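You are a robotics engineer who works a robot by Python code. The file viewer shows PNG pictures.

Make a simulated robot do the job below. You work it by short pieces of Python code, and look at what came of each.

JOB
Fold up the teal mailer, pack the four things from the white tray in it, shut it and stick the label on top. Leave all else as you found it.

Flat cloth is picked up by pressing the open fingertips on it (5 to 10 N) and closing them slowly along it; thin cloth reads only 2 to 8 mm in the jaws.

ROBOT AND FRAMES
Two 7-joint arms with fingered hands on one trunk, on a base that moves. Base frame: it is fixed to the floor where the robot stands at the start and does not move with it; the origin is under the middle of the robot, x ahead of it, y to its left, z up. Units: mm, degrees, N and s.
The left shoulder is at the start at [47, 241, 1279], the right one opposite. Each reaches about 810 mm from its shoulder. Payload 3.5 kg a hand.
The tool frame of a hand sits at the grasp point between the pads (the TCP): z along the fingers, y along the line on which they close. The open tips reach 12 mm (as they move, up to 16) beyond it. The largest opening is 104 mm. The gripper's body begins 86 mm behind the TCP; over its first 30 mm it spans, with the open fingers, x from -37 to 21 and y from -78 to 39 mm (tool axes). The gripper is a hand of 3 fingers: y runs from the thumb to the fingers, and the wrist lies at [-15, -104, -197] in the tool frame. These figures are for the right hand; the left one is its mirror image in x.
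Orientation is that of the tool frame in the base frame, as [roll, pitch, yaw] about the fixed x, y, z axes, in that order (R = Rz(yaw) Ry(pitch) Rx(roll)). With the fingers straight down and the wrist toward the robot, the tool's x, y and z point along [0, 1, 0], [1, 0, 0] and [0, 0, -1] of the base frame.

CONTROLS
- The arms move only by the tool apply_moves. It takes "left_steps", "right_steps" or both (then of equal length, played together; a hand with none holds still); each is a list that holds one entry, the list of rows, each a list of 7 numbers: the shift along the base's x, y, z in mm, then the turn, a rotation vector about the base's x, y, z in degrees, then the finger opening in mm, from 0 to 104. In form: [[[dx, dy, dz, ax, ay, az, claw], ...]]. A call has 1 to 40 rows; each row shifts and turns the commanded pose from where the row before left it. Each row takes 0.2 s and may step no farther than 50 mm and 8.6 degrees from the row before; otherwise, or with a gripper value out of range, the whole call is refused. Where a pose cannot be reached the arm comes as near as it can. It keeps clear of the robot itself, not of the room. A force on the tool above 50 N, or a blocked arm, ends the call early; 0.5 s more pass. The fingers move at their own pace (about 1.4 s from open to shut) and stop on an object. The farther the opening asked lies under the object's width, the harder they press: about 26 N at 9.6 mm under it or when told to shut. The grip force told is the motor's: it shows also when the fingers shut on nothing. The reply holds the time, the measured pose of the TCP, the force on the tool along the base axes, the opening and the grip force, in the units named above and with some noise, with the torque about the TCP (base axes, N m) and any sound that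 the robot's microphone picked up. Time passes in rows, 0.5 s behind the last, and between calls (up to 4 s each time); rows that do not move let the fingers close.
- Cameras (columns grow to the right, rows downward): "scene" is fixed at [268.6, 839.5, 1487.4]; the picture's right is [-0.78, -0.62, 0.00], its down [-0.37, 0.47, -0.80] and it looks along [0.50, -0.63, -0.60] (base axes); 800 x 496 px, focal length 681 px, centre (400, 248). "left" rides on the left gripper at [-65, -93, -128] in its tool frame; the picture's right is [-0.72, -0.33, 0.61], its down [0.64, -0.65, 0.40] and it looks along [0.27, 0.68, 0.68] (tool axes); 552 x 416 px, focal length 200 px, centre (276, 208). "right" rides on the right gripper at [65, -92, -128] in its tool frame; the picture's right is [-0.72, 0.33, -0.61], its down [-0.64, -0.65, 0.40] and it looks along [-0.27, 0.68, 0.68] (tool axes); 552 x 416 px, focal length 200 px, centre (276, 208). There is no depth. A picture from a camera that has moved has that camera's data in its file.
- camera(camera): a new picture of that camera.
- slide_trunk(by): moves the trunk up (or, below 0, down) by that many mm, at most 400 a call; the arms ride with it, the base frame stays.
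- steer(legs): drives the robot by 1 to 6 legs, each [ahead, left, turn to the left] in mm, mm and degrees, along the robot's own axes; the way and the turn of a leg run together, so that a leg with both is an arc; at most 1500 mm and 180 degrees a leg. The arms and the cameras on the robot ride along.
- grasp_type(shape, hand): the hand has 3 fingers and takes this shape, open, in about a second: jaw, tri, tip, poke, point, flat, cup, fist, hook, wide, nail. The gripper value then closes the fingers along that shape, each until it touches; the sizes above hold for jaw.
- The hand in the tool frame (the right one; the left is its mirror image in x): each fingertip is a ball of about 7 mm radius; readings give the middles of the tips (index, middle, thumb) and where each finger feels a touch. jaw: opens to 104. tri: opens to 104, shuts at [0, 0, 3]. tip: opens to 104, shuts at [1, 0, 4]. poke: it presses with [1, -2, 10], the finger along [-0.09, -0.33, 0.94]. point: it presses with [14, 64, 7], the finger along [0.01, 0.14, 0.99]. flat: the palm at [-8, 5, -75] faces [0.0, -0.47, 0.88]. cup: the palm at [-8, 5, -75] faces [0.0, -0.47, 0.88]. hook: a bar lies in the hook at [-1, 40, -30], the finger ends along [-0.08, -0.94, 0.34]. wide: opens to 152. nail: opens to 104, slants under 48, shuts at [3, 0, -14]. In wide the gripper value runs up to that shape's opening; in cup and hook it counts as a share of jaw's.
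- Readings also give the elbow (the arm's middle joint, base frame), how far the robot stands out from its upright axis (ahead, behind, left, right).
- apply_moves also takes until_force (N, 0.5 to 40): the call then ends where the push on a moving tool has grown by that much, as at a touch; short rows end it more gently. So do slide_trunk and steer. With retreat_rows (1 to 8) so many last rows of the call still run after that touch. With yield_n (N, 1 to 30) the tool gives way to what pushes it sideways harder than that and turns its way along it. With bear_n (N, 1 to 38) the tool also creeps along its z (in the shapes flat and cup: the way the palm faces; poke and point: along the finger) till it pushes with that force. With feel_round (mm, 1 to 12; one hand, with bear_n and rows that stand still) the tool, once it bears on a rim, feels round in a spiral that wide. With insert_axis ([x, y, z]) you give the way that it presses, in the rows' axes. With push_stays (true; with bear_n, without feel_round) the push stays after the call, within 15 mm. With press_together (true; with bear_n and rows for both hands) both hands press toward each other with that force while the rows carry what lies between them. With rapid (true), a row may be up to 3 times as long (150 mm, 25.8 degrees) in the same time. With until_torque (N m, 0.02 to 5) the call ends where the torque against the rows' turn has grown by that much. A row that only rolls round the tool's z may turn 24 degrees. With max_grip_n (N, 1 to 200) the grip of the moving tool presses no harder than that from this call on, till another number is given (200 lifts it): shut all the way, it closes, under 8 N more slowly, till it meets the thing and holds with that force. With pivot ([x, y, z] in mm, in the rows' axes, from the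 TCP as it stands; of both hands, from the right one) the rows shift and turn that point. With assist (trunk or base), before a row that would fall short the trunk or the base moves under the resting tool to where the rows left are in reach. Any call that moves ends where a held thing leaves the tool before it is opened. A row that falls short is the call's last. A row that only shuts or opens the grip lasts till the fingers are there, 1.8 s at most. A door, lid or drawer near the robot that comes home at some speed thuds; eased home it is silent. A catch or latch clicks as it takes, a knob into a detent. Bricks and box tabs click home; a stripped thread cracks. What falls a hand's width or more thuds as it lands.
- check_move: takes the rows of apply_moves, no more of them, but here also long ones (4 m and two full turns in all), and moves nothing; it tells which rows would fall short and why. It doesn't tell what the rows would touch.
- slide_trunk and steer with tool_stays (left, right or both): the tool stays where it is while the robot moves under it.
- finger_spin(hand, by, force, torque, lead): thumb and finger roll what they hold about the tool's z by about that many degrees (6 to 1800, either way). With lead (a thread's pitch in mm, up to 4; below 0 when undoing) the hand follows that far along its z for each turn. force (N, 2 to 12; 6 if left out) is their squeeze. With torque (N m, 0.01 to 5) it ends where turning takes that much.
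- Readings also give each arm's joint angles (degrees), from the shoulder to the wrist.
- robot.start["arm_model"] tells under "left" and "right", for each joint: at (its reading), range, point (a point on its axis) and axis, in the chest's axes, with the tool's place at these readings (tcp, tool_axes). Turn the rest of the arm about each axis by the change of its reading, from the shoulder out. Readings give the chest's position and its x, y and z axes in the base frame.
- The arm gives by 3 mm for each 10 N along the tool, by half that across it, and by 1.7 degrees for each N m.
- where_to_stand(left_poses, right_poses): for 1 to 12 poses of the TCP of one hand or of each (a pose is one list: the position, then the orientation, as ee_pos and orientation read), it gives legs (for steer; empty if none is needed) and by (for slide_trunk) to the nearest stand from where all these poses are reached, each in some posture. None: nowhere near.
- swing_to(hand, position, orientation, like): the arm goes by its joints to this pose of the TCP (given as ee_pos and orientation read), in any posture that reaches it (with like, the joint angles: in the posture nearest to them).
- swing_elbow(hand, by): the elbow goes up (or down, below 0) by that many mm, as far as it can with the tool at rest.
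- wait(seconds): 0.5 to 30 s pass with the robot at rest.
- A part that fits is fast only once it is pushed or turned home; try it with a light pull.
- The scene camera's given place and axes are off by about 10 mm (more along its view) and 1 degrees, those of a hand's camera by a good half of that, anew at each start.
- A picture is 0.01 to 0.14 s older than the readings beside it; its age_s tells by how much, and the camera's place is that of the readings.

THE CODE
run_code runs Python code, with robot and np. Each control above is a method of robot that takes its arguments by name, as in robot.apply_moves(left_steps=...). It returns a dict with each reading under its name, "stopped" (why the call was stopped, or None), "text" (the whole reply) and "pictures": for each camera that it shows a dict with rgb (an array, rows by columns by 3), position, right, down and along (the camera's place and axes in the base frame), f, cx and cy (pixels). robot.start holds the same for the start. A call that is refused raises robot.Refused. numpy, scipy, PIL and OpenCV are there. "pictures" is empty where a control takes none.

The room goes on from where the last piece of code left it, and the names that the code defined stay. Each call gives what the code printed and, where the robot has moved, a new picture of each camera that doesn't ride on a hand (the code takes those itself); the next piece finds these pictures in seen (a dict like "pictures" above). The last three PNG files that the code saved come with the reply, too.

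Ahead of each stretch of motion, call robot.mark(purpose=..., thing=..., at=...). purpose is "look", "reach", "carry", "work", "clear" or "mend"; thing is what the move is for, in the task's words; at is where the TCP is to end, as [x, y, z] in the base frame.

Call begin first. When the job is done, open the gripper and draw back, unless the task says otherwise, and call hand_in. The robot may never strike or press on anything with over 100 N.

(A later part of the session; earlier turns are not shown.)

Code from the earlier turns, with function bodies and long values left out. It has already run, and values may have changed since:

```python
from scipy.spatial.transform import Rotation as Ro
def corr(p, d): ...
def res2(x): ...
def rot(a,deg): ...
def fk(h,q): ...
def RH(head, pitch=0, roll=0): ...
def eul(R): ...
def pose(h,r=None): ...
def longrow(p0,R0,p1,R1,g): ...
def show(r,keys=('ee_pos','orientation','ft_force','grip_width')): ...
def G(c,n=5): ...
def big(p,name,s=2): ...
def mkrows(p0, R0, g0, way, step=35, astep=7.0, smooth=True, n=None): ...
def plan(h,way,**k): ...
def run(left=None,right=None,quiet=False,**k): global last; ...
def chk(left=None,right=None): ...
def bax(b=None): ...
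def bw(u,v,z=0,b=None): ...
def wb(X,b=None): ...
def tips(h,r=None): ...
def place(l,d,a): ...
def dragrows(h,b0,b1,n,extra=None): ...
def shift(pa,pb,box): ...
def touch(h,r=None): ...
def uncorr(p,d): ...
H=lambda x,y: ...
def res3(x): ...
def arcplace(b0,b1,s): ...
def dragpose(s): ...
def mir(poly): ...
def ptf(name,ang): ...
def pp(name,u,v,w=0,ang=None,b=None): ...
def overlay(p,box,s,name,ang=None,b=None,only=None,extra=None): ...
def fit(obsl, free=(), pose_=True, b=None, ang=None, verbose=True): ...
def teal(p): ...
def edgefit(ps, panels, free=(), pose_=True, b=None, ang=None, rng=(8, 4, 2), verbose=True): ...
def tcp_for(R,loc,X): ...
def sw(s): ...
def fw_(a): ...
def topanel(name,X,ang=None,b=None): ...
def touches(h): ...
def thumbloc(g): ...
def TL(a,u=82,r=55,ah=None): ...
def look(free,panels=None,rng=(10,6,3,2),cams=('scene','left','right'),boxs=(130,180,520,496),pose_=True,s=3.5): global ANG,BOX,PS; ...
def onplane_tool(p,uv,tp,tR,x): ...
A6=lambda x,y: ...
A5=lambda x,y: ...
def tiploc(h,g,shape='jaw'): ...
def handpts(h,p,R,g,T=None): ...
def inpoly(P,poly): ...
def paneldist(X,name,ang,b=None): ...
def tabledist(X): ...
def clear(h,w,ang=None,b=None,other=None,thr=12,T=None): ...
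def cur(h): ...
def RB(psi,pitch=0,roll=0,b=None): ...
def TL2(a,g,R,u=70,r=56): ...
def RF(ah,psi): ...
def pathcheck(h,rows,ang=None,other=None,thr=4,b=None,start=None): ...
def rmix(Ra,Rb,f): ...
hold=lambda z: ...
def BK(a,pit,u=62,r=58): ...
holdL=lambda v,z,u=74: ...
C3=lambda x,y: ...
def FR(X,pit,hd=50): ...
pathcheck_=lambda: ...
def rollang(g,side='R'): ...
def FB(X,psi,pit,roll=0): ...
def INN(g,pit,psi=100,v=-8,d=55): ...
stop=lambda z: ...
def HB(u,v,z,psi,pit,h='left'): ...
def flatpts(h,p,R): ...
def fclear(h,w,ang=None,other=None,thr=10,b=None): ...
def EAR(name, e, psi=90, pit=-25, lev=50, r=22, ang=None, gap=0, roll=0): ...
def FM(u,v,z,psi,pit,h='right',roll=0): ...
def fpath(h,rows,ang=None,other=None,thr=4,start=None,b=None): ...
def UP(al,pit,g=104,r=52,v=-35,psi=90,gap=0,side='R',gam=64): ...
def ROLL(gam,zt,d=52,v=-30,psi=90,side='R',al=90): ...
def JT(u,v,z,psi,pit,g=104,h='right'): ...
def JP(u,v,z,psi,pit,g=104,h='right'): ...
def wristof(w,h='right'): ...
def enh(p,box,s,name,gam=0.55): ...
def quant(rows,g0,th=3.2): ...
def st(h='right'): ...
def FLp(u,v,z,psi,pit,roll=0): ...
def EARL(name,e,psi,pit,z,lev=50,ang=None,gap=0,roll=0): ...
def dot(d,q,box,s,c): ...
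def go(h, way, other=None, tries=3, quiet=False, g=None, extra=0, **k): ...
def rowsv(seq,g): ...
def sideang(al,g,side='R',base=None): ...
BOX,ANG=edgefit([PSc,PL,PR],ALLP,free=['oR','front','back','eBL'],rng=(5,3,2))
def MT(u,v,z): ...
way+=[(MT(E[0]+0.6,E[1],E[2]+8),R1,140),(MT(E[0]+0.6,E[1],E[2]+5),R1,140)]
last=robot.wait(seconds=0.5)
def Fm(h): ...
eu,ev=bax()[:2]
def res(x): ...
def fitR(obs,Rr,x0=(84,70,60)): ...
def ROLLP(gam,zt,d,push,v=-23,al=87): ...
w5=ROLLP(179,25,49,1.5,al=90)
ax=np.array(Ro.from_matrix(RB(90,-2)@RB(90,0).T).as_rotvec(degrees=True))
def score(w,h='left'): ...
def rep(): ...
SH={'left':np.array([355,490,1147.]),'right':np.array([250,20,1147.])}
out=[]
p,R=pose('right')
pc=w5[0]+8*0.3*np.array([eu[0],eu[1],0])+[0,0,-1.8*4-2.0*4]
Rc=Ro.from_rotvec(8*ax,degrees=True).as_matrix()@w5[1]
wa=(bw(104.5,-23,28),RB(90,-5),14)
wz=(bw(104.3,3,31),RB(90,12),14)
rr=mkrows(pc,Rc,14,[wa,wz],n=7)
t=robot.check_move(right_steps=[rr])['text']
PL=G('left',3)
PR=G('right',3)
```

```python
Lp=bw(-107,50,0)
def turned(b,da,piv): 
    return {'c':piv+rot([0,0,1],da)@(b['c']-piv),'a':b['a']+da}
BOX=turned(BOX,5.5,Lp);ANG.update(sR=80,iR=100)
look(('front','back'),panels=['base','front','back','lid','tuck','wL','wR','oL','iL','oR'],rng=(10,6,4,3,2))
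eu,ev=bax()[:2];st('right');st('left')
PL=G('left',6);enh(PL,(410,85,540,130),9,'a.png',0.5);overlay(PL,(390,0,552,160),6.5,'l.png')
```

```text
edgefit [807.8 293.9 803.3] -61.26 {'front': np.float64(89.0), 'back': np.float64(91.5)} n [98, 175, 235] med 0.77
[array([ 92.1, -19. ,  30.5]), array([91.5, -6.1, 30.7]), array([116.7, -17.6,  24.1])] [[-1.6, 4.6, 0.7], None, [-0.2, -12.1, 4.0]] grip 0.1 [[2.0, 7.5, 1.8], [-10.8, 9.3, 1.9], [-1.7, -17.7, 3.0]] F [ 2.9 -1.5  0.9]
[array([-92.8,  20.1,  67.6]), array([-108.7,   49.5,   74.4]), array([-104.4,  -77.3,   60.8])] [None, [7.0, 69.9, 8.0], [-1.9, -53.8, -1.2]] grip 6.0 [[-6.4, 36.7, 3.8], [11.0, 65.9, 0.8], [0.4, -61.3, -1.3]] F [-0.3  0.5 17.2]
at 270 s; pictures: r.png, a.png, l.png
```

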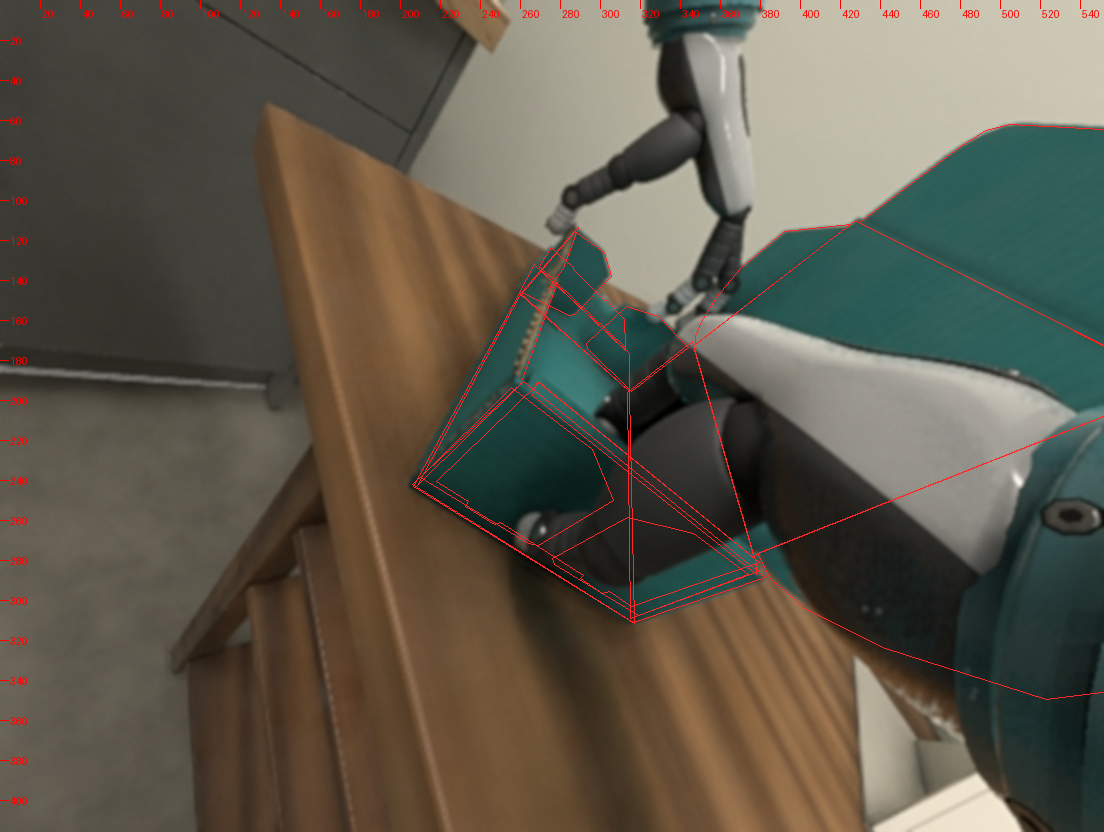

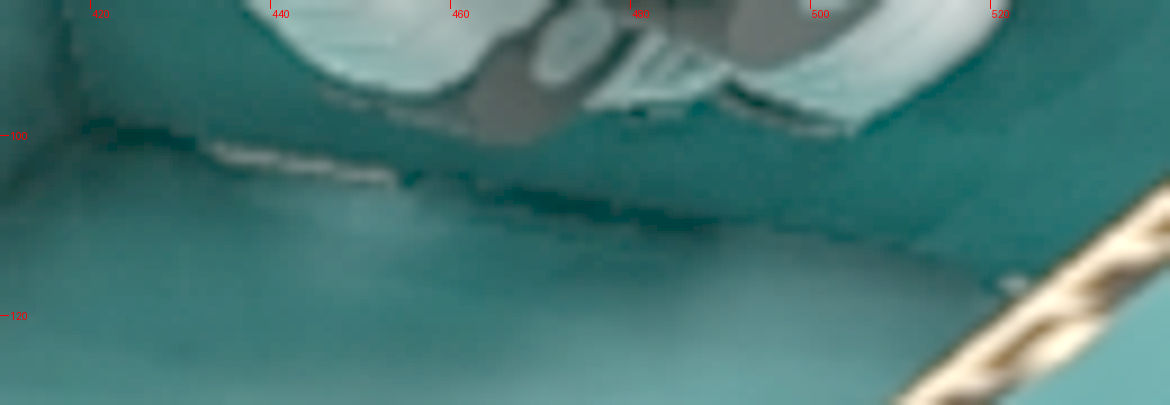

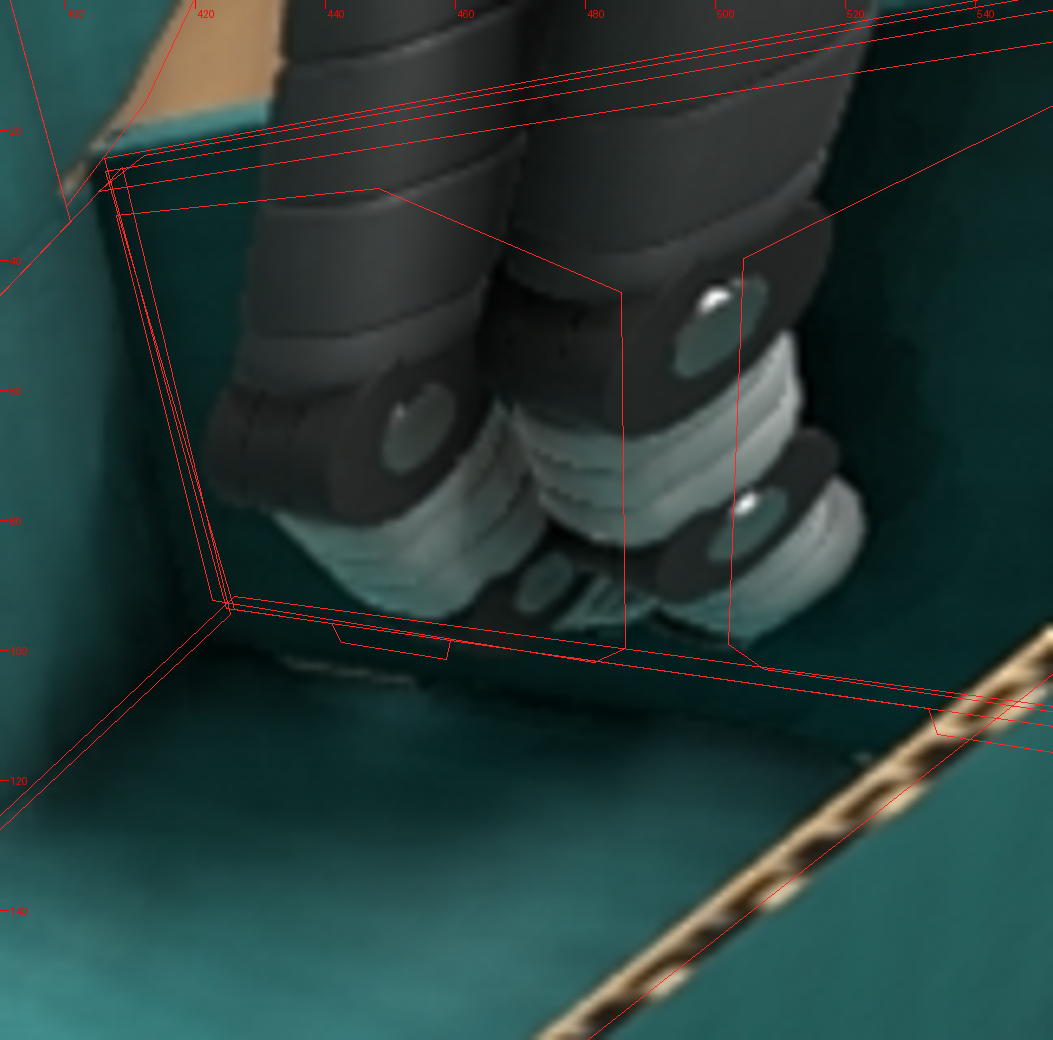

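```python
pR,RR=pose('right');print(wb(pR),eul(RR),wb(wz[0]))
wr=(bw(103.5,wb(pR)[1],30),RB(90,12),6);Y,Ry,_=handpts('right',*wr)
out=[]
for v in (-48,-52,-56):
    for psi in (-30,-15,0,10):
      for pit in (35,42,50,58):
        for ro in (-20,0):
          R=RB(psi,pit,ro);w=(tcp_for(R,tiploc('left',0)[2],bw(100.5,v,84)),R,0);s=score(w)
          out.append((round(float(s[0]),1),v,psi,pit,ro,s[1],round(float(s[2]),1),round(float(np.linalg.norm(wristof(w,'left')-SH['left'])))))
for o in sorted(out,key=lambda o:-min(o[6],o[0]+4))[:16]: print(o)
print(last['left_joint angles'],[ (j['range']) for j in robot.start['arm_model']['left']['joints']] if 'joints' in robot.start['arm_model']['left'] else robot.start['arm_model']['left'])
```

```text
[ 99.955488   -17.71062456  30.7       ] [168.1, -0.2, 113.4] [ 98.14136877 -16.98435358  31.        ]
(7.4, -56, 10, 58, -20, 'front', 8.3, 326)
(7.4, -56, 10, 58, 0, 'front', 8.1, 317)
(6.4, -56, 10, 50, -20, 'R', 6.4, 313)
(6.3, -56, 0, 58, 0, 'R', 6.3, 340)
(6.1, -56, 0, 58, -20, 'R', 6.1, 349)
(6.0, -56, 10, 50, 0, 'R', 6.0, 298)
(5.1, -56, 0, 50, 0, 'R', 5.1, 322)
(4.9, -56, 0, 50, -20, 'R', 4.9, 339)
(4.5, -52, 10, 58, -20, 'R', 4.5, 327)
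(4.5, -56, -15, 58, 0, 'R', 4.5, 383)
(4.3, -56, -30, 58, 0, 'R', 4.3, 430)
(4.1, -52, 10, 58, 0, 'R', 4.1, 319)
(3.8, -56, 10, 42, -20, 'R', 3.8, 306)
(3.7, -56, 0, 42, 0, 'R', 3.7, 308)
(3.6, -56, -15, 50, 0, 'R', 3.6, 365)
(3.4, -56, -15, 58, -20, 'R', 3.4, 392)
[102.0, 44.6, -112.4, 73.6, -52.0, 32.3, 135.6] {'at': [-28.79, 39.36, 12.64, 139.5, 26.56, -68.58, 23.57], 'range': [[-66.0, 170.0], [-23.0, 147.0], [-147.0, 147.0], [2.0, 144.0], [-164.0, 164.0], [-115.0, 115.0], [-172.0, 172.0]], 'point': [[20.0, 173.5, 0.0], [20.0, 240.5, 0.0], [-13.7, 297.9, -61.3], [-65.8, 436.6, -214.4], [26.0, 419.0, -208.9], [192.9, 348.5, -154.2], [229.2, 348.5, -195.5]], 'axis': [[0.0, -1.0, 0.0], [0.8764, 0.0, -0.4815], [0.3723, -0.6341, 0.6777], [-0.1062, -0.7545, -0.6476], [-0.882, 0.3723, -0.2891], [-0.3004, -0.9166, -0.264], [-0.6602, 0.0, 0.7511]], 'slides': [False, False, False, False, False, False, False], 'tcp': [311.9, 333.4, -343.0], 'tool_axes': [[0.0, 1.0, 0.0], [0.9972, 0.0, 0.0753], [0.0753, 0.0, -0.9972]]}
at 270 s; pictures: none, as the robot has not moved
```

```python
wr=(bw(103.8,-17,30),RB(90,12,12),6);Y,Ry,_=handpts('right',*wr);print(clear('right',wr,thr=15))
def LP(u,v,z,psi=0,pit=45,ro=0,g=0):
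    R=RB(psi,pit,ro);return (tcp_for(R,tiploc('left',0)[2],bw(u,v,z)),R,g)
for v,psi,pit in ((-50,0,45),(-50,0,35),(-53,0,40),(-53,-10,40),(-53,0,30)): print(v,psi,pit,score(LP(100.5,v,84,psi,pit)))
pL,RL=pose('left');print(wb(pL),eul(RL))
# commanded left pose: start of the pull plus the rows
Lc=way[-1][0]+np.sum([r[:3] for r in rowsv([(1.5,0,-1)]+[(0.7,-2,-1.3)]*4+[(0,1.5,0)]*3,0)],0);print(wb(Lc),eul(way[-1][1]))
RLc=way[-1][1]
wayL=[(Lc-3*ev+[0,0,12],RLc,108),(Lc-8*ev+[0,0,38],RLc,108),LP(-40,-75,128,0,22,g=40),LP(60,-85,112,0,40),LP(97,-60,98,0,42),LP(100.5,-52,91,0,42)]
rowsL=mkrows(Lc,RLc,108,wayL,step=30,astep=6)
print(len(rowsL));pathcheck('left',rowsL,other=wr,thr=7,start=(Lc,RLc))
print(robot.check_move(left_steps=[rowsL])['text'])
```

```text
eFR/index:3+indexP:15+middle:3+thumb:-1 eBR/middle:8+middleP:14 oR/index:5+indexP:15+middle:6+middleP:12+thumb:-3 sR/index:11+indexP:9+middle:9+middleP:7 iR/index:-1+indexP:8+middle:-1+middleP:6+thumb:3
-50 0 45 (np.float64(10.210184987052045), 'sR', np.float64(11.725235260084556), np.float64(95.70402896156735))
-50 0 35 (np.float64(10.299513201846192), 'R', np.float64(10.299513201846192), np.float64(94.56554434606473))
-53 0 40 (np.float64(11.090632634954222), 'front', np.float64(13.90931405331931), np.float64(98.09034081128054))
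-53 -10 40 (np.float64(11.118619187931728), 'front', np.float64(12.728485708296606), np.float64(96.35161557327149))
-53 0 30 (np.float64(12.051027512894798), 'front', np.float64(12.532825701219895), np.float64(95.53591945372062))
[-100.98444553  -16.43269256   67.        ] [173.0, -0.8, 26.0]
[-98.88259773 -20.09174224  54.7691081 ] [176.0, 0.0, 25.4]
10
every row is in reach
left fingertips at the last pose, as now bent (base frame): [[705.0, 260.0, 923.0], [730.0, 251.0, 944.0], [674.0, 329.0, 861.0]]
at 270 s; pictures: scene
```

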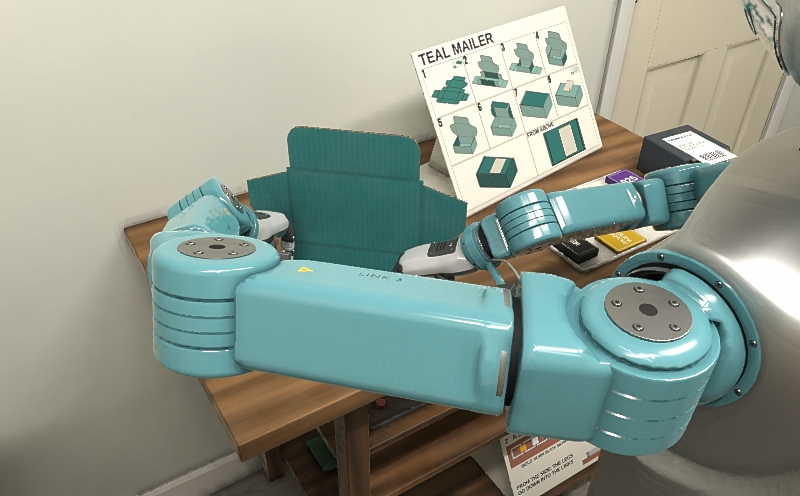

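```python
robot.mark(purpose='work',thing='teal mailer (right inner wall against the ears)',at=list(map(float,wr[0])))
rr=mkrows(wz[0],wz[1],14,[wr],n=3)
rr[0][6]=14.;rr[1][6]=14.;rr[2][6]=0.
run(right=rr+[[0]*7]*2,quiet=True,max_grip_n=14);print(last['stopped']);st('right');st('left');rep()
Rc_cmd=wr
if not last['stopped']:
    robot.mark(purpose='reach',thing='teal mailer (top of the right wall)',at=list(map(float,wayL[-1][0])))
    rowsL=mkrows(Lc,RLc,108,wayL,n=14)
    zc=np.cumsum([r[2] for r in rowsL])
    for r,z in zip(rowsL,zc): r[6]=108. if z<36 and rowsL.index(r)<5 else 0.
    print(np.round(rowsL,1))
    run(left=rowsL,quiet=True,max_grip_n=200);print(last['stopped']);st('left');st('right');rep()
look(None)
```

```text
None
[array([ 96.7, -22.1,  31. ]), array([95.9, -5.8, 26.3]), array([116.9, -17.6,  25.5])] [[5.3, 2.2, 1.3], [-11.4, 3.9, 1.8], [0.0, -6.1, 2.4]] grip 13.7 [[5.5, 8.7, 1.7], [-11.4, 9.3, 3.0], [-0.2, -12.0, 1.8]] F [ 0.7 -1.3  0.3]
[array([-93.8,  20.7,  67.3]), array([-109. ,   50.6,   74.4]), array([-103.9,  -75. ,   60.8])] [None, [7.5, 69.6, 8.1], [-2.0, -54.2, -1.4]] grip 5.8 [[-5.3, 36.8, 4.0], [11.5, 66.5, 0.8], [-0.2, -59.4, -1.2]] F [-0.2  1.5 16.8]
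['time_s: 271.1']
[[ -2.2   4.2  20.8   0.    0.    0.  108. ]
 [ -2.1   3.2  18.9  -0.5  -0.2   0.1   0. ]
 [ -9.2   2.6  13.2  -3.6  -1.9   0.7   0. ]
 [-16.5   2.5  11.7  -3.6  -1.9   0.7   0. ]
 [-20.1   1.9   8.8  -3.6  -1.9   0.7   0. ]
 [-20.    1.    4.4  -3.6  -1.9   0.7   0. ]
 [-18.6  -1.1  -0.2  -3.3  -1.8   0.2   0. ]
 [-20.8  -5.   -2.   -3.2  -1.8   0.    0. ]
 [-21.3  -8.1  -3.2  -3.2  -1.8  -0.    0. ]
 [-19.6 -10.1  -3.9  -3.2  -1.8   0.    0. ]
 [-15.7 -11.1  -4.2  -3.2  -1.8   0.    0. ]
 [-12.3 -14.3  -4.6  -1.3  -0.7   0.    0. ]
 [ -9.4 -19.3  -6.4  -0.8  -0.4   0.    0. ]
 [ -0.6 -17.  -10.8  -0.4  -0.2  -0.    0. ]]
None
[array([106.1, -45. ,  94.3]), array([ 88.9, -33.8, 104.4]), array([ 100.1, -103.7,   51.5])] None grip 0.1 [[-6.2, 3.2, 3.9], [10.9, 18.3, 3.9], [0.2, -69.1, -3.5]] F [-0.   0.6  0.4]
[array([ 96. , -21.2,  30.1]), array([95. , -5.3, 26.8]), array([114.9, -17.4,  26. ])] [[5.1, 3.3, 1.9], [-10.8, 2.9, 1.9], [-0.1, -7.6, 2.9]] grip 13.9 [[4.5, 7.1, 2.6], [-11.7, 8.2, 2.7], [-0.2, -12.0, 1.8]] F [-0.4 -0.   1.1]
['time_s: 274.4']
at 276 s; pictures: scene, a.png, l.png, r.png
```

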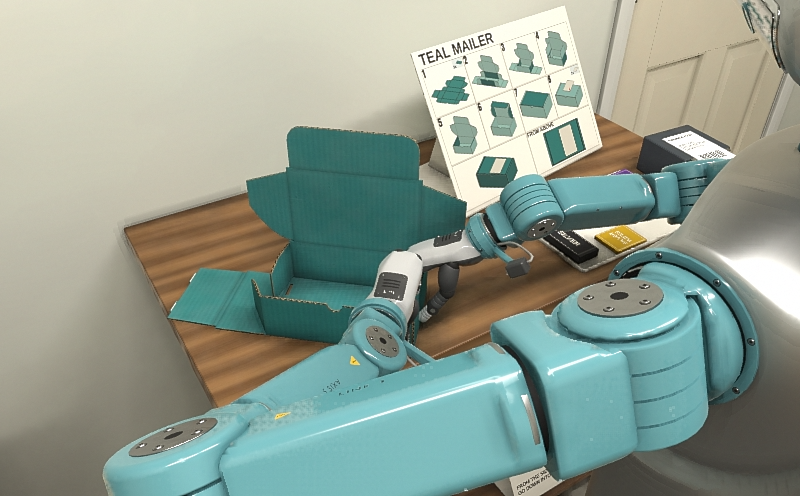

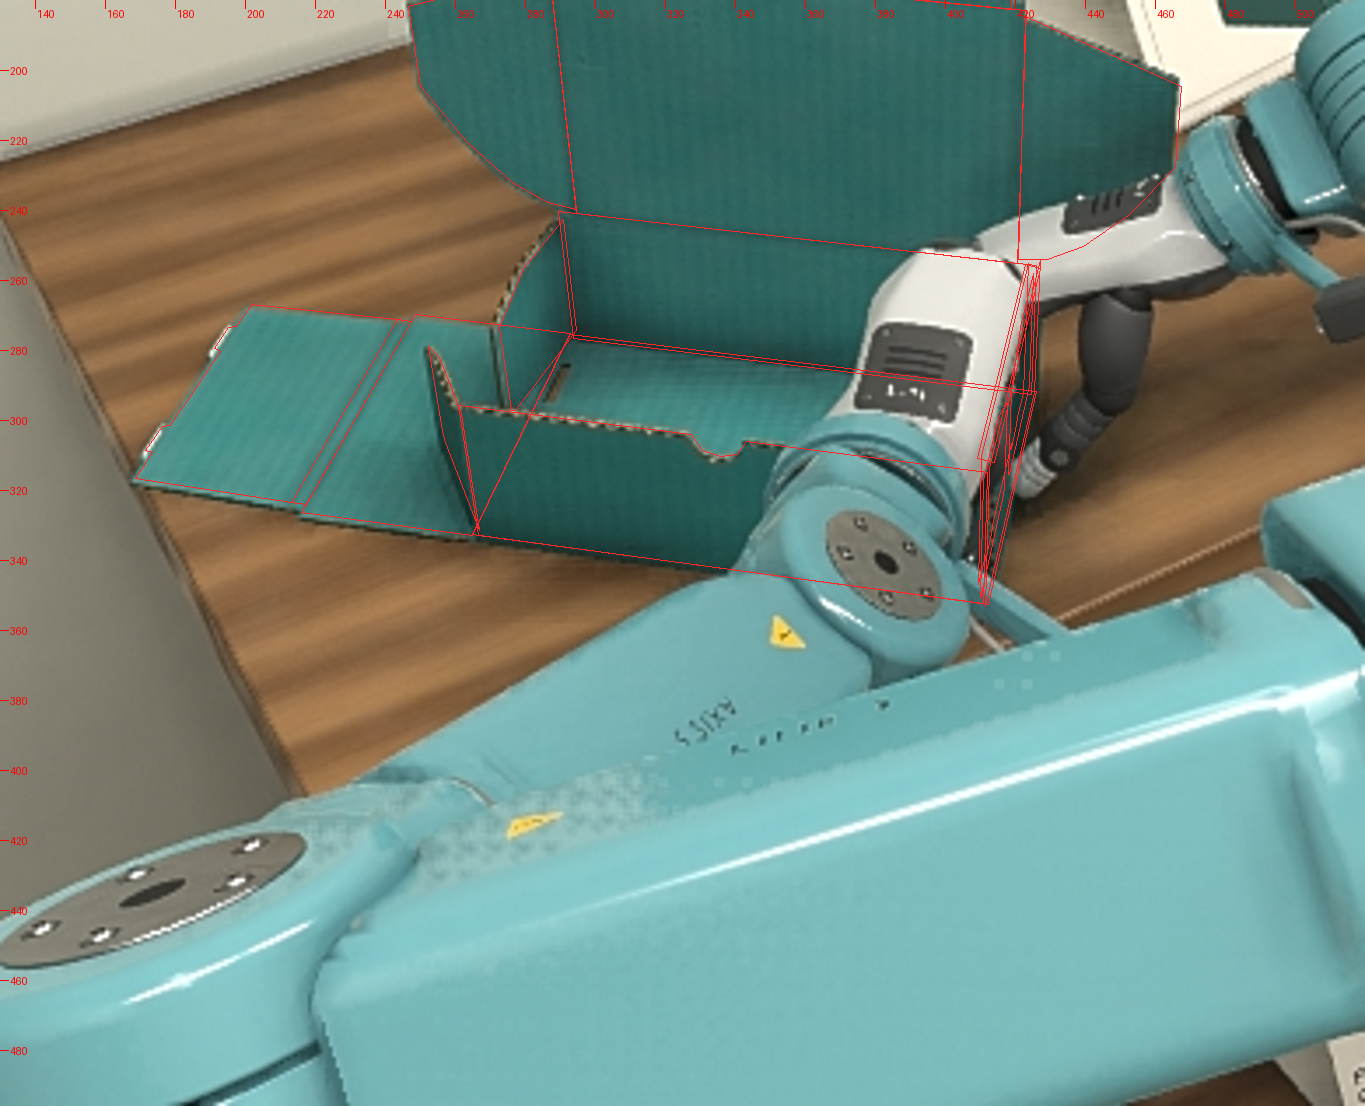

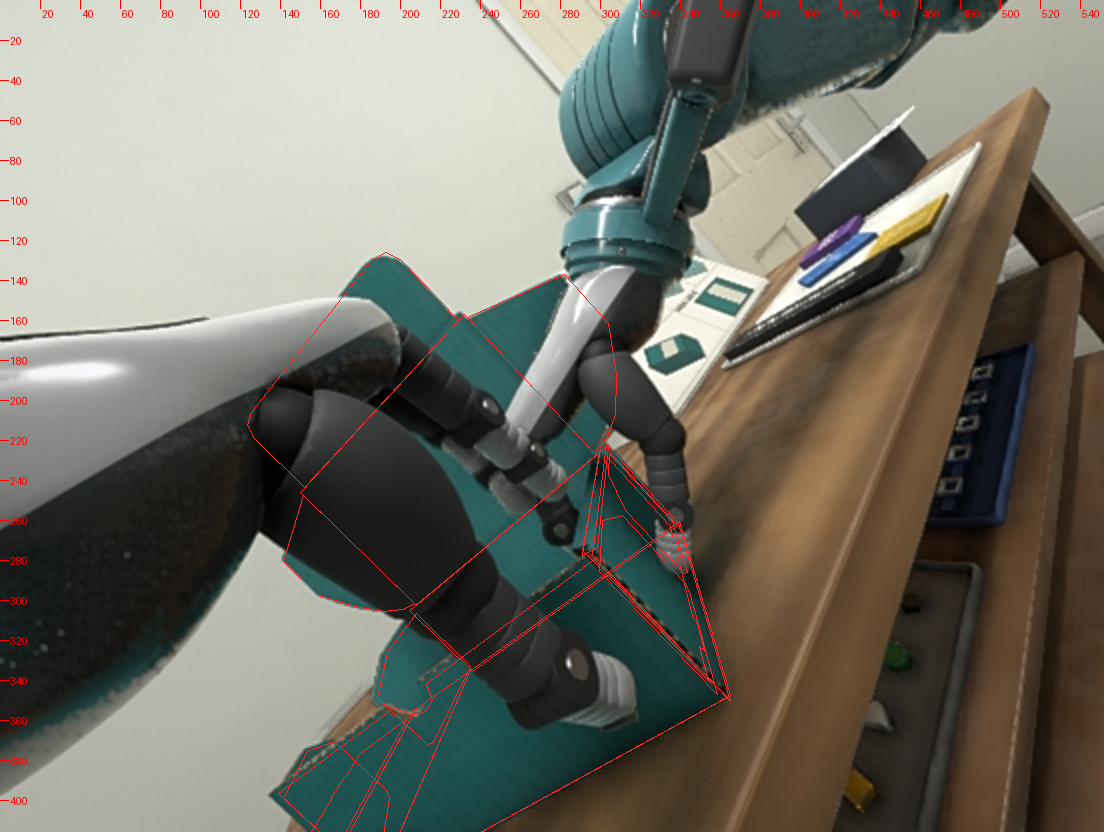

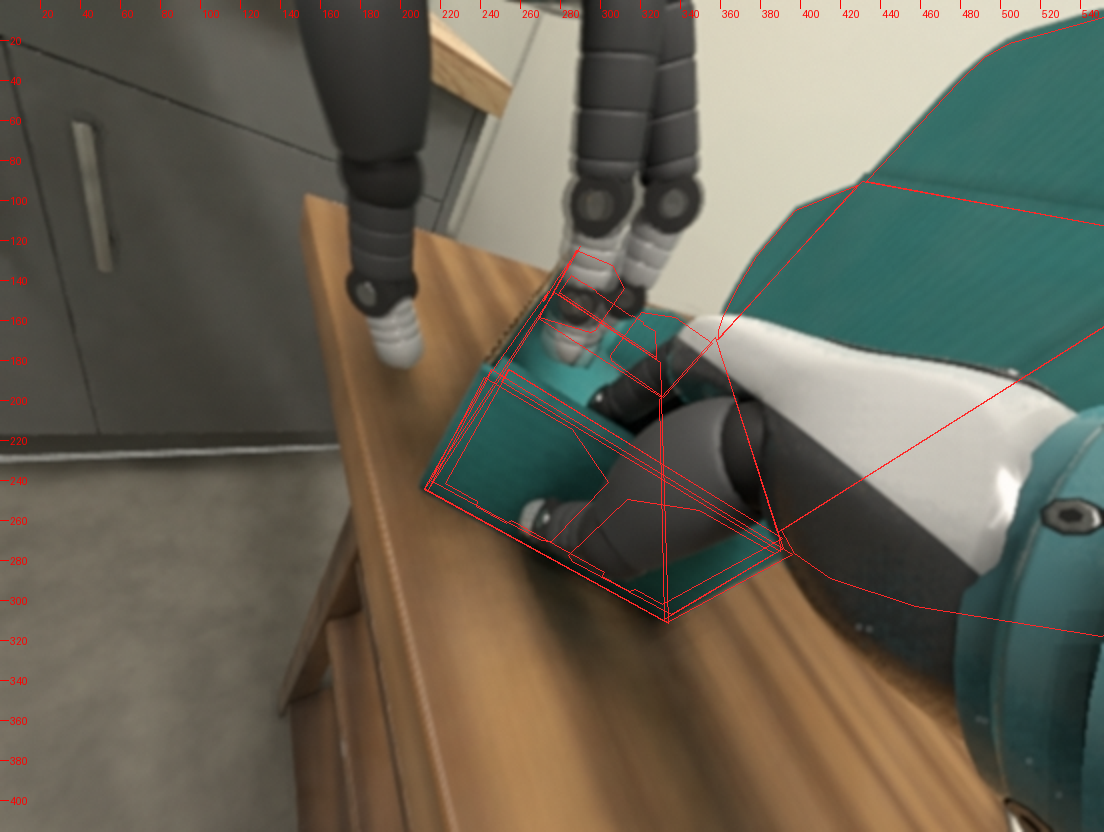

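```python
last=robot.wait(seconds=0.5);print(last['left_grip_width']);st('left');st('right');rep()
look(('front','back'),panels=['base','front','back','lid','tuck','wL','wR','oL','iL','oR'],rng=(5,3,2))
eu,ev=bax()[:2];st('left');st('right')
overlay(PS['left'],(230,190,370,360),6,'l.png',extra=tips('left'));enh(PS['left'],(230,190,370,360),6,'a.png',0.6);enh(PS['right'],(170,110,400,320),4.5,'r.png',0.6)
```

```text
6.0
[array([104.6, -54. ,  90. ]), array([ 88.6, -51.9,  90.5]), array([ 99.5, -70.1,  73.3])] [None, None, [0.4, -23.2, 7.6]] grip 4.7 [[-4.8, -4.3, 2.1], [11.2, -2.3, 3.1], [0.4, -27.4, 3.8]] F [ 0.6 -4.3 -2. ]
[array([ 96.7, -19.1,  31.6]), array([95.8, -5.5, 28.7]), array([115.6, -15.3,  27.5])] [[5.4, 3.6, 2.2], [-10.1, 3.3, 2.5], [1.4, -7.0, 2.9]] grip 14.2 [[4.5, 7.1, 2.6], [-9.4, 8.1, 2.8], [-0.2, -12.0, 1.8]] F [-0.2  2.5  4.5]
['time_s: 278.4']
edgefit [809.5 291.6 803.3] -61.01 {'front': np.float64(90.9), 'back': np.float64(90.2)} n [286, 173, 148] med 0.67
[array([104.7, -57.2,  90. ]), array([ 88.7, -55.1,  90.5]), array([ 99.5, -73.4,  73.3])] [None, None, [0.4, -23.2, 7.6]] grip 4.7 [[-4.8, -4.3, 2.1], [11.2, -2.3, 3.1], [0.4, -27.4, 3.8]] F [ 0.6 -4.3 -2. ]
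[array([ 97. , -22.4,  31.6]), array([96.1, -8.8, 28.7]), array([115.9, -18.7,  27.5])] [[5.4, 3.6, 2.2], [-10.1, 3.3, 2.5], [1.4, -7.0, 2.9]] grip 14.2 [[4.5, 7.1, 2.6], [-9.4, 8.1, 2.8], [-0.2, -12.0, 1.8]] F [-0.2  2.5  4.5]
at 280 s; pictures: scene, l.png, a.png, r.png
```

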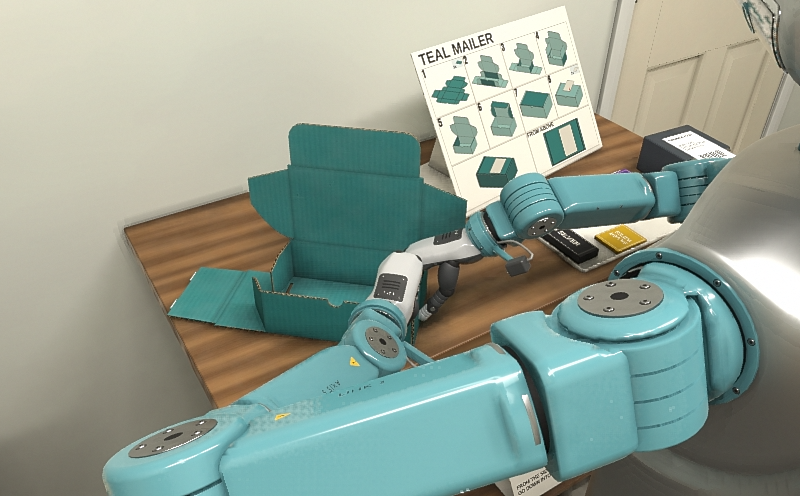

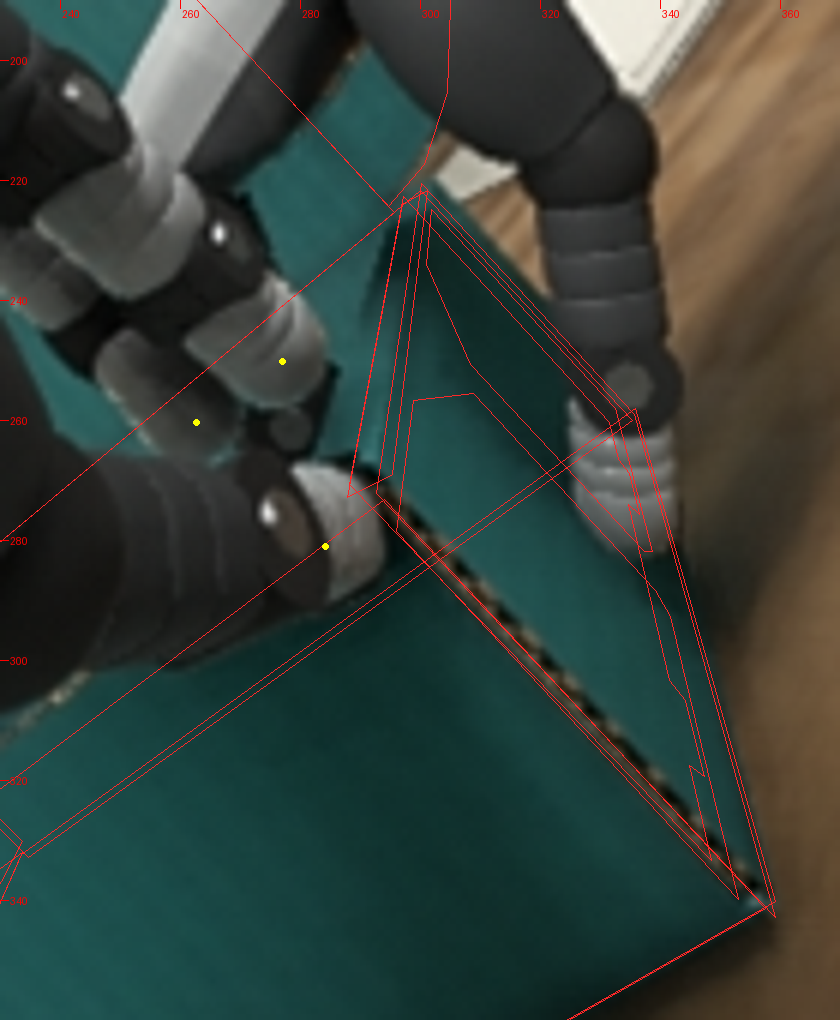

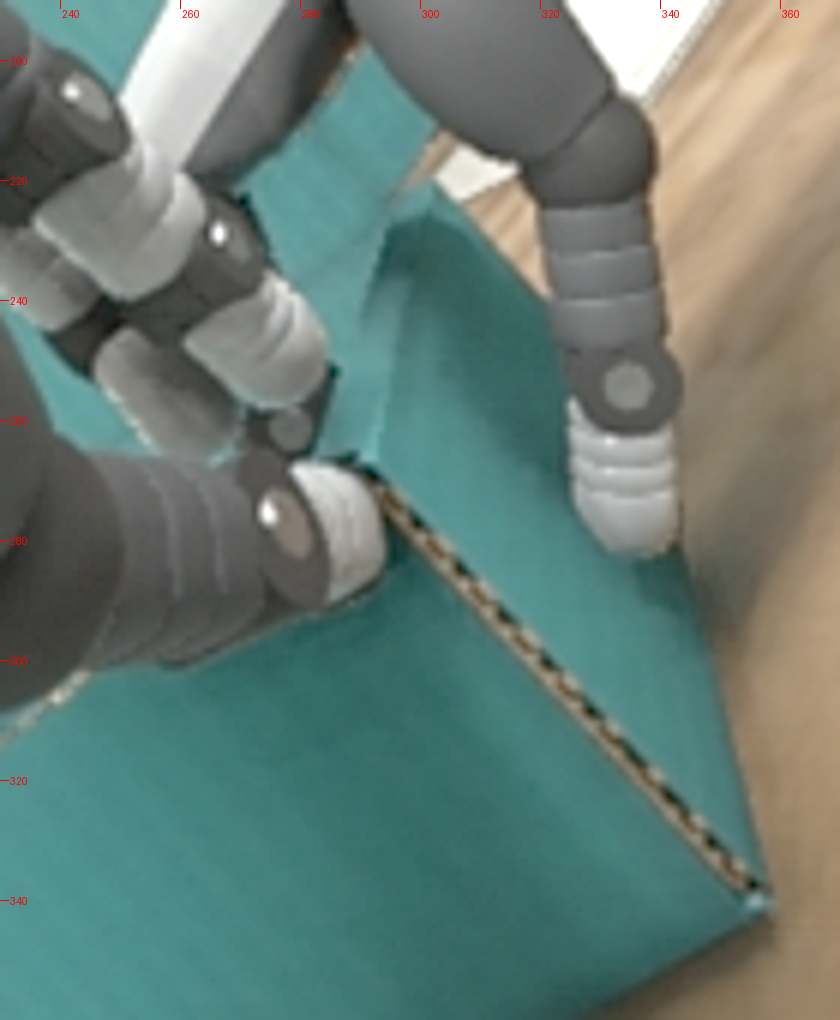

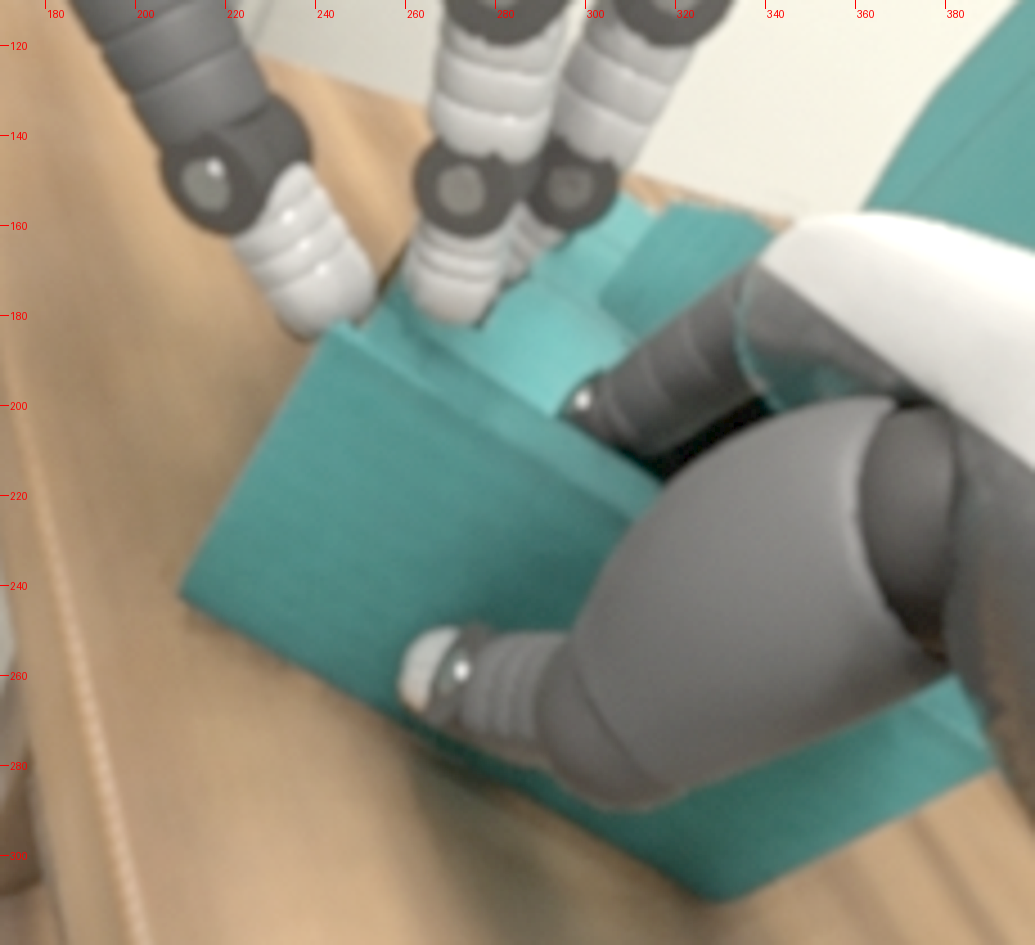

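```python
robot.mark(purpose='mend',thing='teal mailer (left thumb off the front wall)',at=list(map(float,pose('left')[0]+[0,0,12])))
run(left=rowsv([(0,-4,4),(0.5,0,6),(0.5,2,3),(0,0,0),(0,0,0)],0),quiet=True);print(last['stopped']);st('left');st('right');rep()
```

```text
None
[array([107.8, -50.5, 107.1]), array([ 89.8, -49.5, 107.2]), array([101.2, -58.7,  99.6])] None grip 13.1 [[-6.4, 2.0, 3.9], [11.6, 2.7, 4.5], [0.2, -9.2, 4.0]] F [ 0.2 -0.3  0.6]
[array([ 96.6, -23.9,  29.5]), array([ 95.7, -10.3,  26.6]), array([115.3, -22.2,  25.7])] [[5.1, 3.0, 1.6], [-9.9, 3.3, 2.3], [1.0, -7.0, 2.9]] grip 13.9 [[4.5, 7.1, 2.6], [-9.4, 8.1, 2.8], [1.8, -11.9, 2.0]] F [-0.3  1.8  1. ]
['time_s: 281.7']
at 282 s; pictures: scene
```

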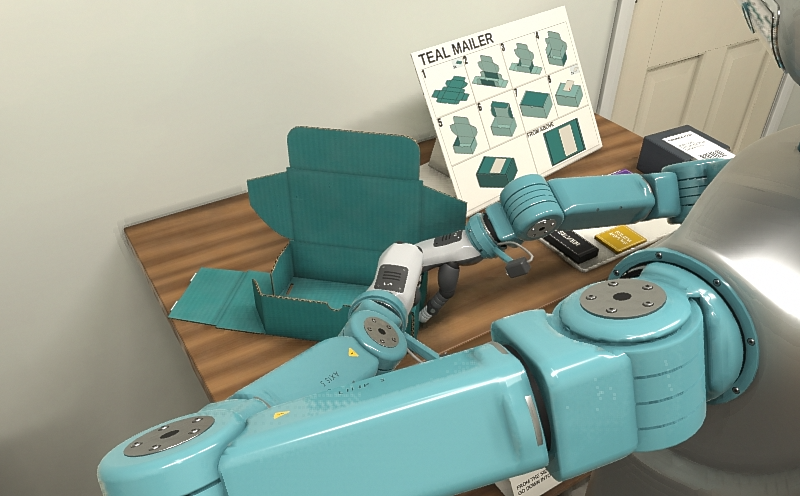

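```python
look(('front','back'),panels=['base','front','back','lid','tuck','wL','wR','oL','iL','oR'],rng=(6,4,3,2))
eu,ev=bax()[:2];st('left');st('right')
T=wb(tips('left')[2]);d=np.array([102,-53,88])-T;print(d)
robot.mark(purpose='work',thing='teal mailer (press the right wall top, tabs into slots)',at=list(map(float,pose('left')[0]+d[0]*eu+d[1]*ev+[0,0,d[2]-6])))
rows=rowsv([d*[.6,.6,.55],d*[.4,.4,.45]]+[(0,0,-3.5)]*2+[(0,0,-2.5)]*3+[(0,0,0)]*2,0)
run(left=rows,quiet=True);print(last['stopped']);st('left');st('right');rep()
print([None if t is None else (wb(t)-wb(c)).round(1) for t,c in zip(touches('left'),tips('left'))])
PL=G('left',3);enh(PL,(230,190,370,360),6,'a.png',0.6);PR=G('right',3);enh(PR,(170,110,400,320),4.5,'r.png',0.6)
```

```text
edgefit [807.3 294.3 803.3] -61.18 {'front': np.float64(91.9), 'back': np.float64(91.3)} n [279, 194, 184] med 0.71
[array([107.3, -46.8, 107.1]), array([ 89.3, -45.9, 107.2]), array([100.8, -55.1,  99.6])] None grip 13.1 [[-6.4, 2.0, 3.9], [11.6, 2.7, 4.5], [0.2, -9.2, 4.0]] F [ 0.2 -0.3  0.6]
[array([ 96. , -20.3,  29.5]), array([95.1, -6.7, 26.6]), array([114.8, -18.5,  25.7])] [[5.1, 3.0, 1.6], [-9.9, 3.3, 2.3], [1.0, -7.0, 2.9]] grip 13.9 [[4.5, 7.1, 2.6], [-9.4, 8.1, 2.8], [1.8, -11.9, 2.0]] F [-0.3  1.8  1. ]
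[  1.23886413   2.08035293 -11.5786943 ]
None
[array([107.4, -50.8,  79.9]), array([ 88. , -44.9,  83.5]), array([ 97.6, -47.7,  84.8])] None grip 25.8 [[-5.2, -4.1, 1.5], [14.2, 2.7, 2.8], [4.6, 1.5, 0.0]] F [-0.  -0.1  1. ]
[array([ 96. , -20.3,  29.5]), array([95.1, -6.7, 26.6]), array([114.8, -18.5,  25.7])] [[5.2, 2.5, 0.9], [-10.1, 3.1, 1.5], [1.1, -7.0, 3.0]] grip 13.9 [[4.5, 7.1, 2.6], [-9.4, 8.1, 2.8], [1.8, -11.9, 2.0]] F [-0.4 -0.   1.6]
['time_s: 284.2']
[]
at 284 s; pictures: scene, l.png, a.png, r.png
```

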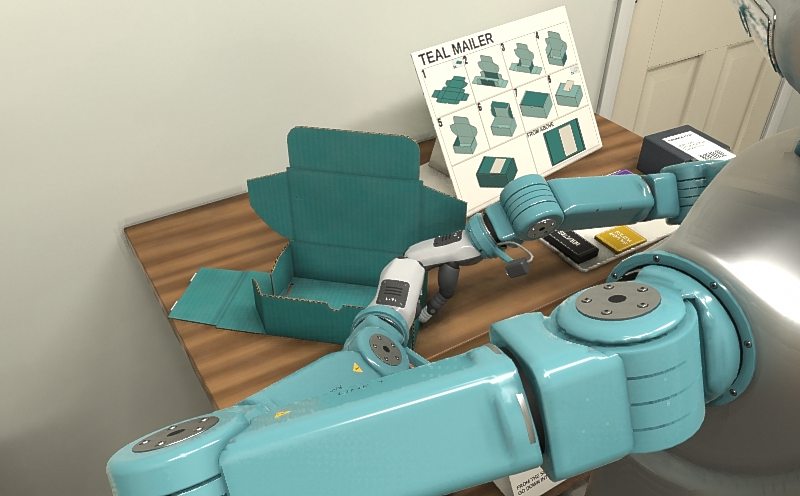

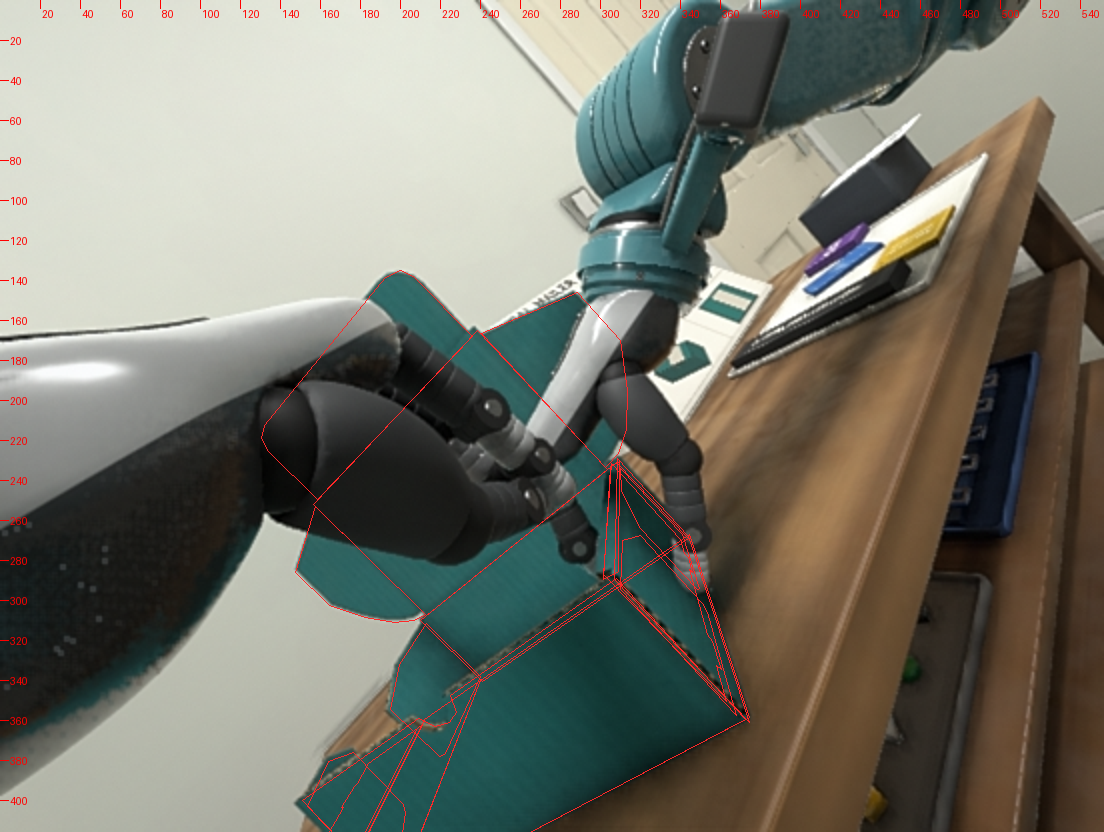

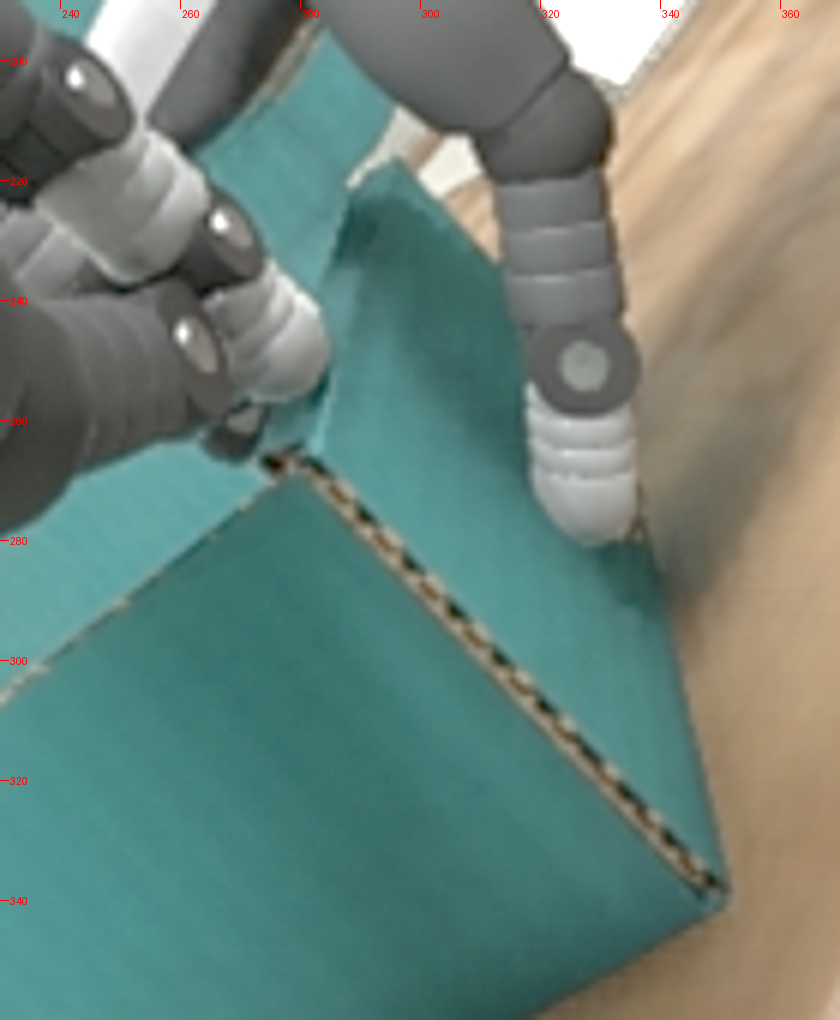

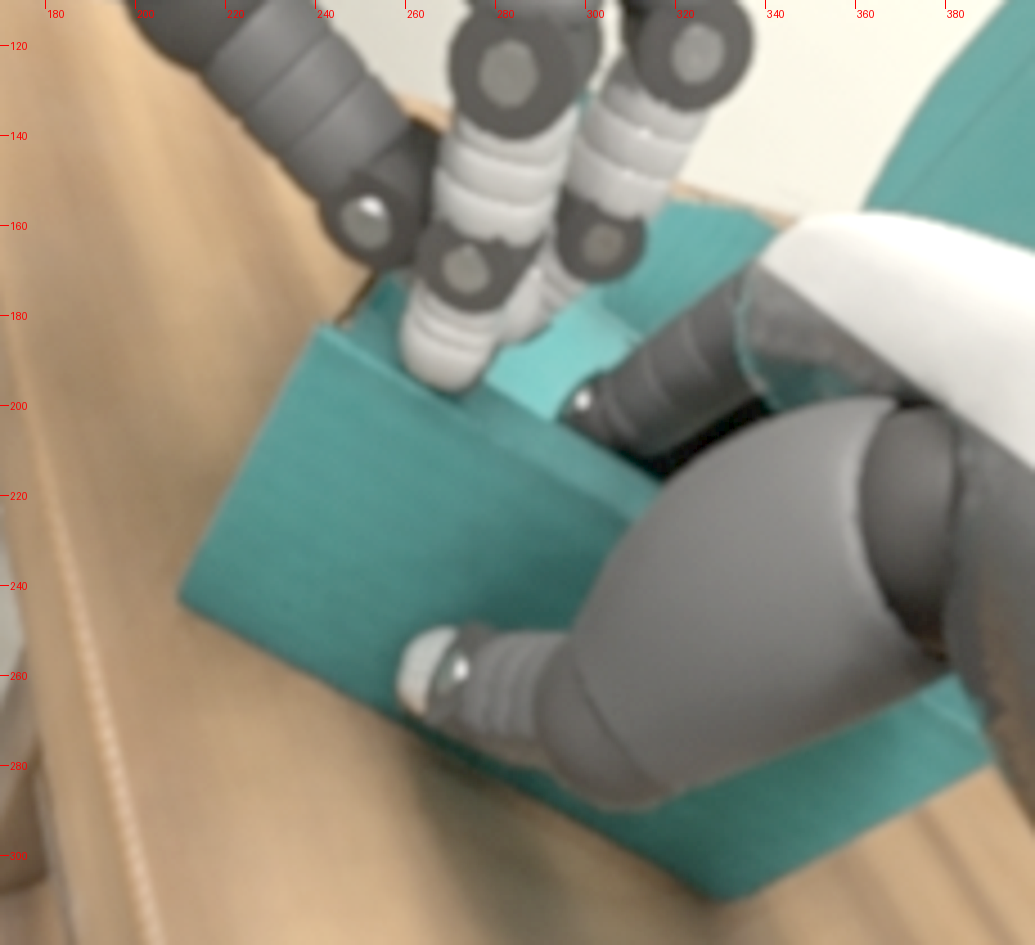

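```python
robot.mark(purpose='work',thing='teal mailer (press the right wall top, tabs into slots)',at=list(map(float,pose('left')[0]-5.6*eu+[0,0,-4])))
rows=rowsv([(-2.5,0,4.5),(-3.1,0,0.5),(0,0,-4),(0,0,-3.5),(0,0,-3),(0,0,-3),(0,0,-2),(0,0,0),(0,0,0)],0)
run(left=rows,quiet=True);print(last['stopped']);st('left');st('right');rep()
print([None if t is None else (wb(t)-wb(c)).round(1) for t,c in zip(touches('left'),tips('left'))])
PL=G('left',3);enh(PL,(230,190,370,360),6,'a.png',0.6);PR=G('right',3);enh(PR,(170,110,400,320),4.5,'r.png',0.6)
```

```text
None
[array([100.6, -49.8,  78.6]), array([ 84.7, -43.5,  79.8]), array([ 92.4, -49.7,  78.9])] [[-5.6, -1.9, 5.1], None, None] grip 5.1 [[-5.3, -1.9, 1.8], [10.5, 3.6, 5.2], [2.9, -1.6, 1.6]] F [-1.8 -2.6 14.8]
[array([ 96.6, -20.9,  28.8]), array([95.7, -7.3, 25.9]), array([115.3, -19.1,  25. ])] [[5.1, 2.5, 1.9], [-9.4, 4.4, 2.3], [1.0, -7.1, 3.3]] grip 13.8 [[4.5, 7.1, 2.6], [-9.4, 8.1, 2.8], [1.8, -11.9, 2.0]] F [1.2 2.5 1.7]
['time_s: 286.1']
[array([ 0.3,  2.2, -2.4]), None, None]
at 288 s; pictures: scene, a.png, r.png
```

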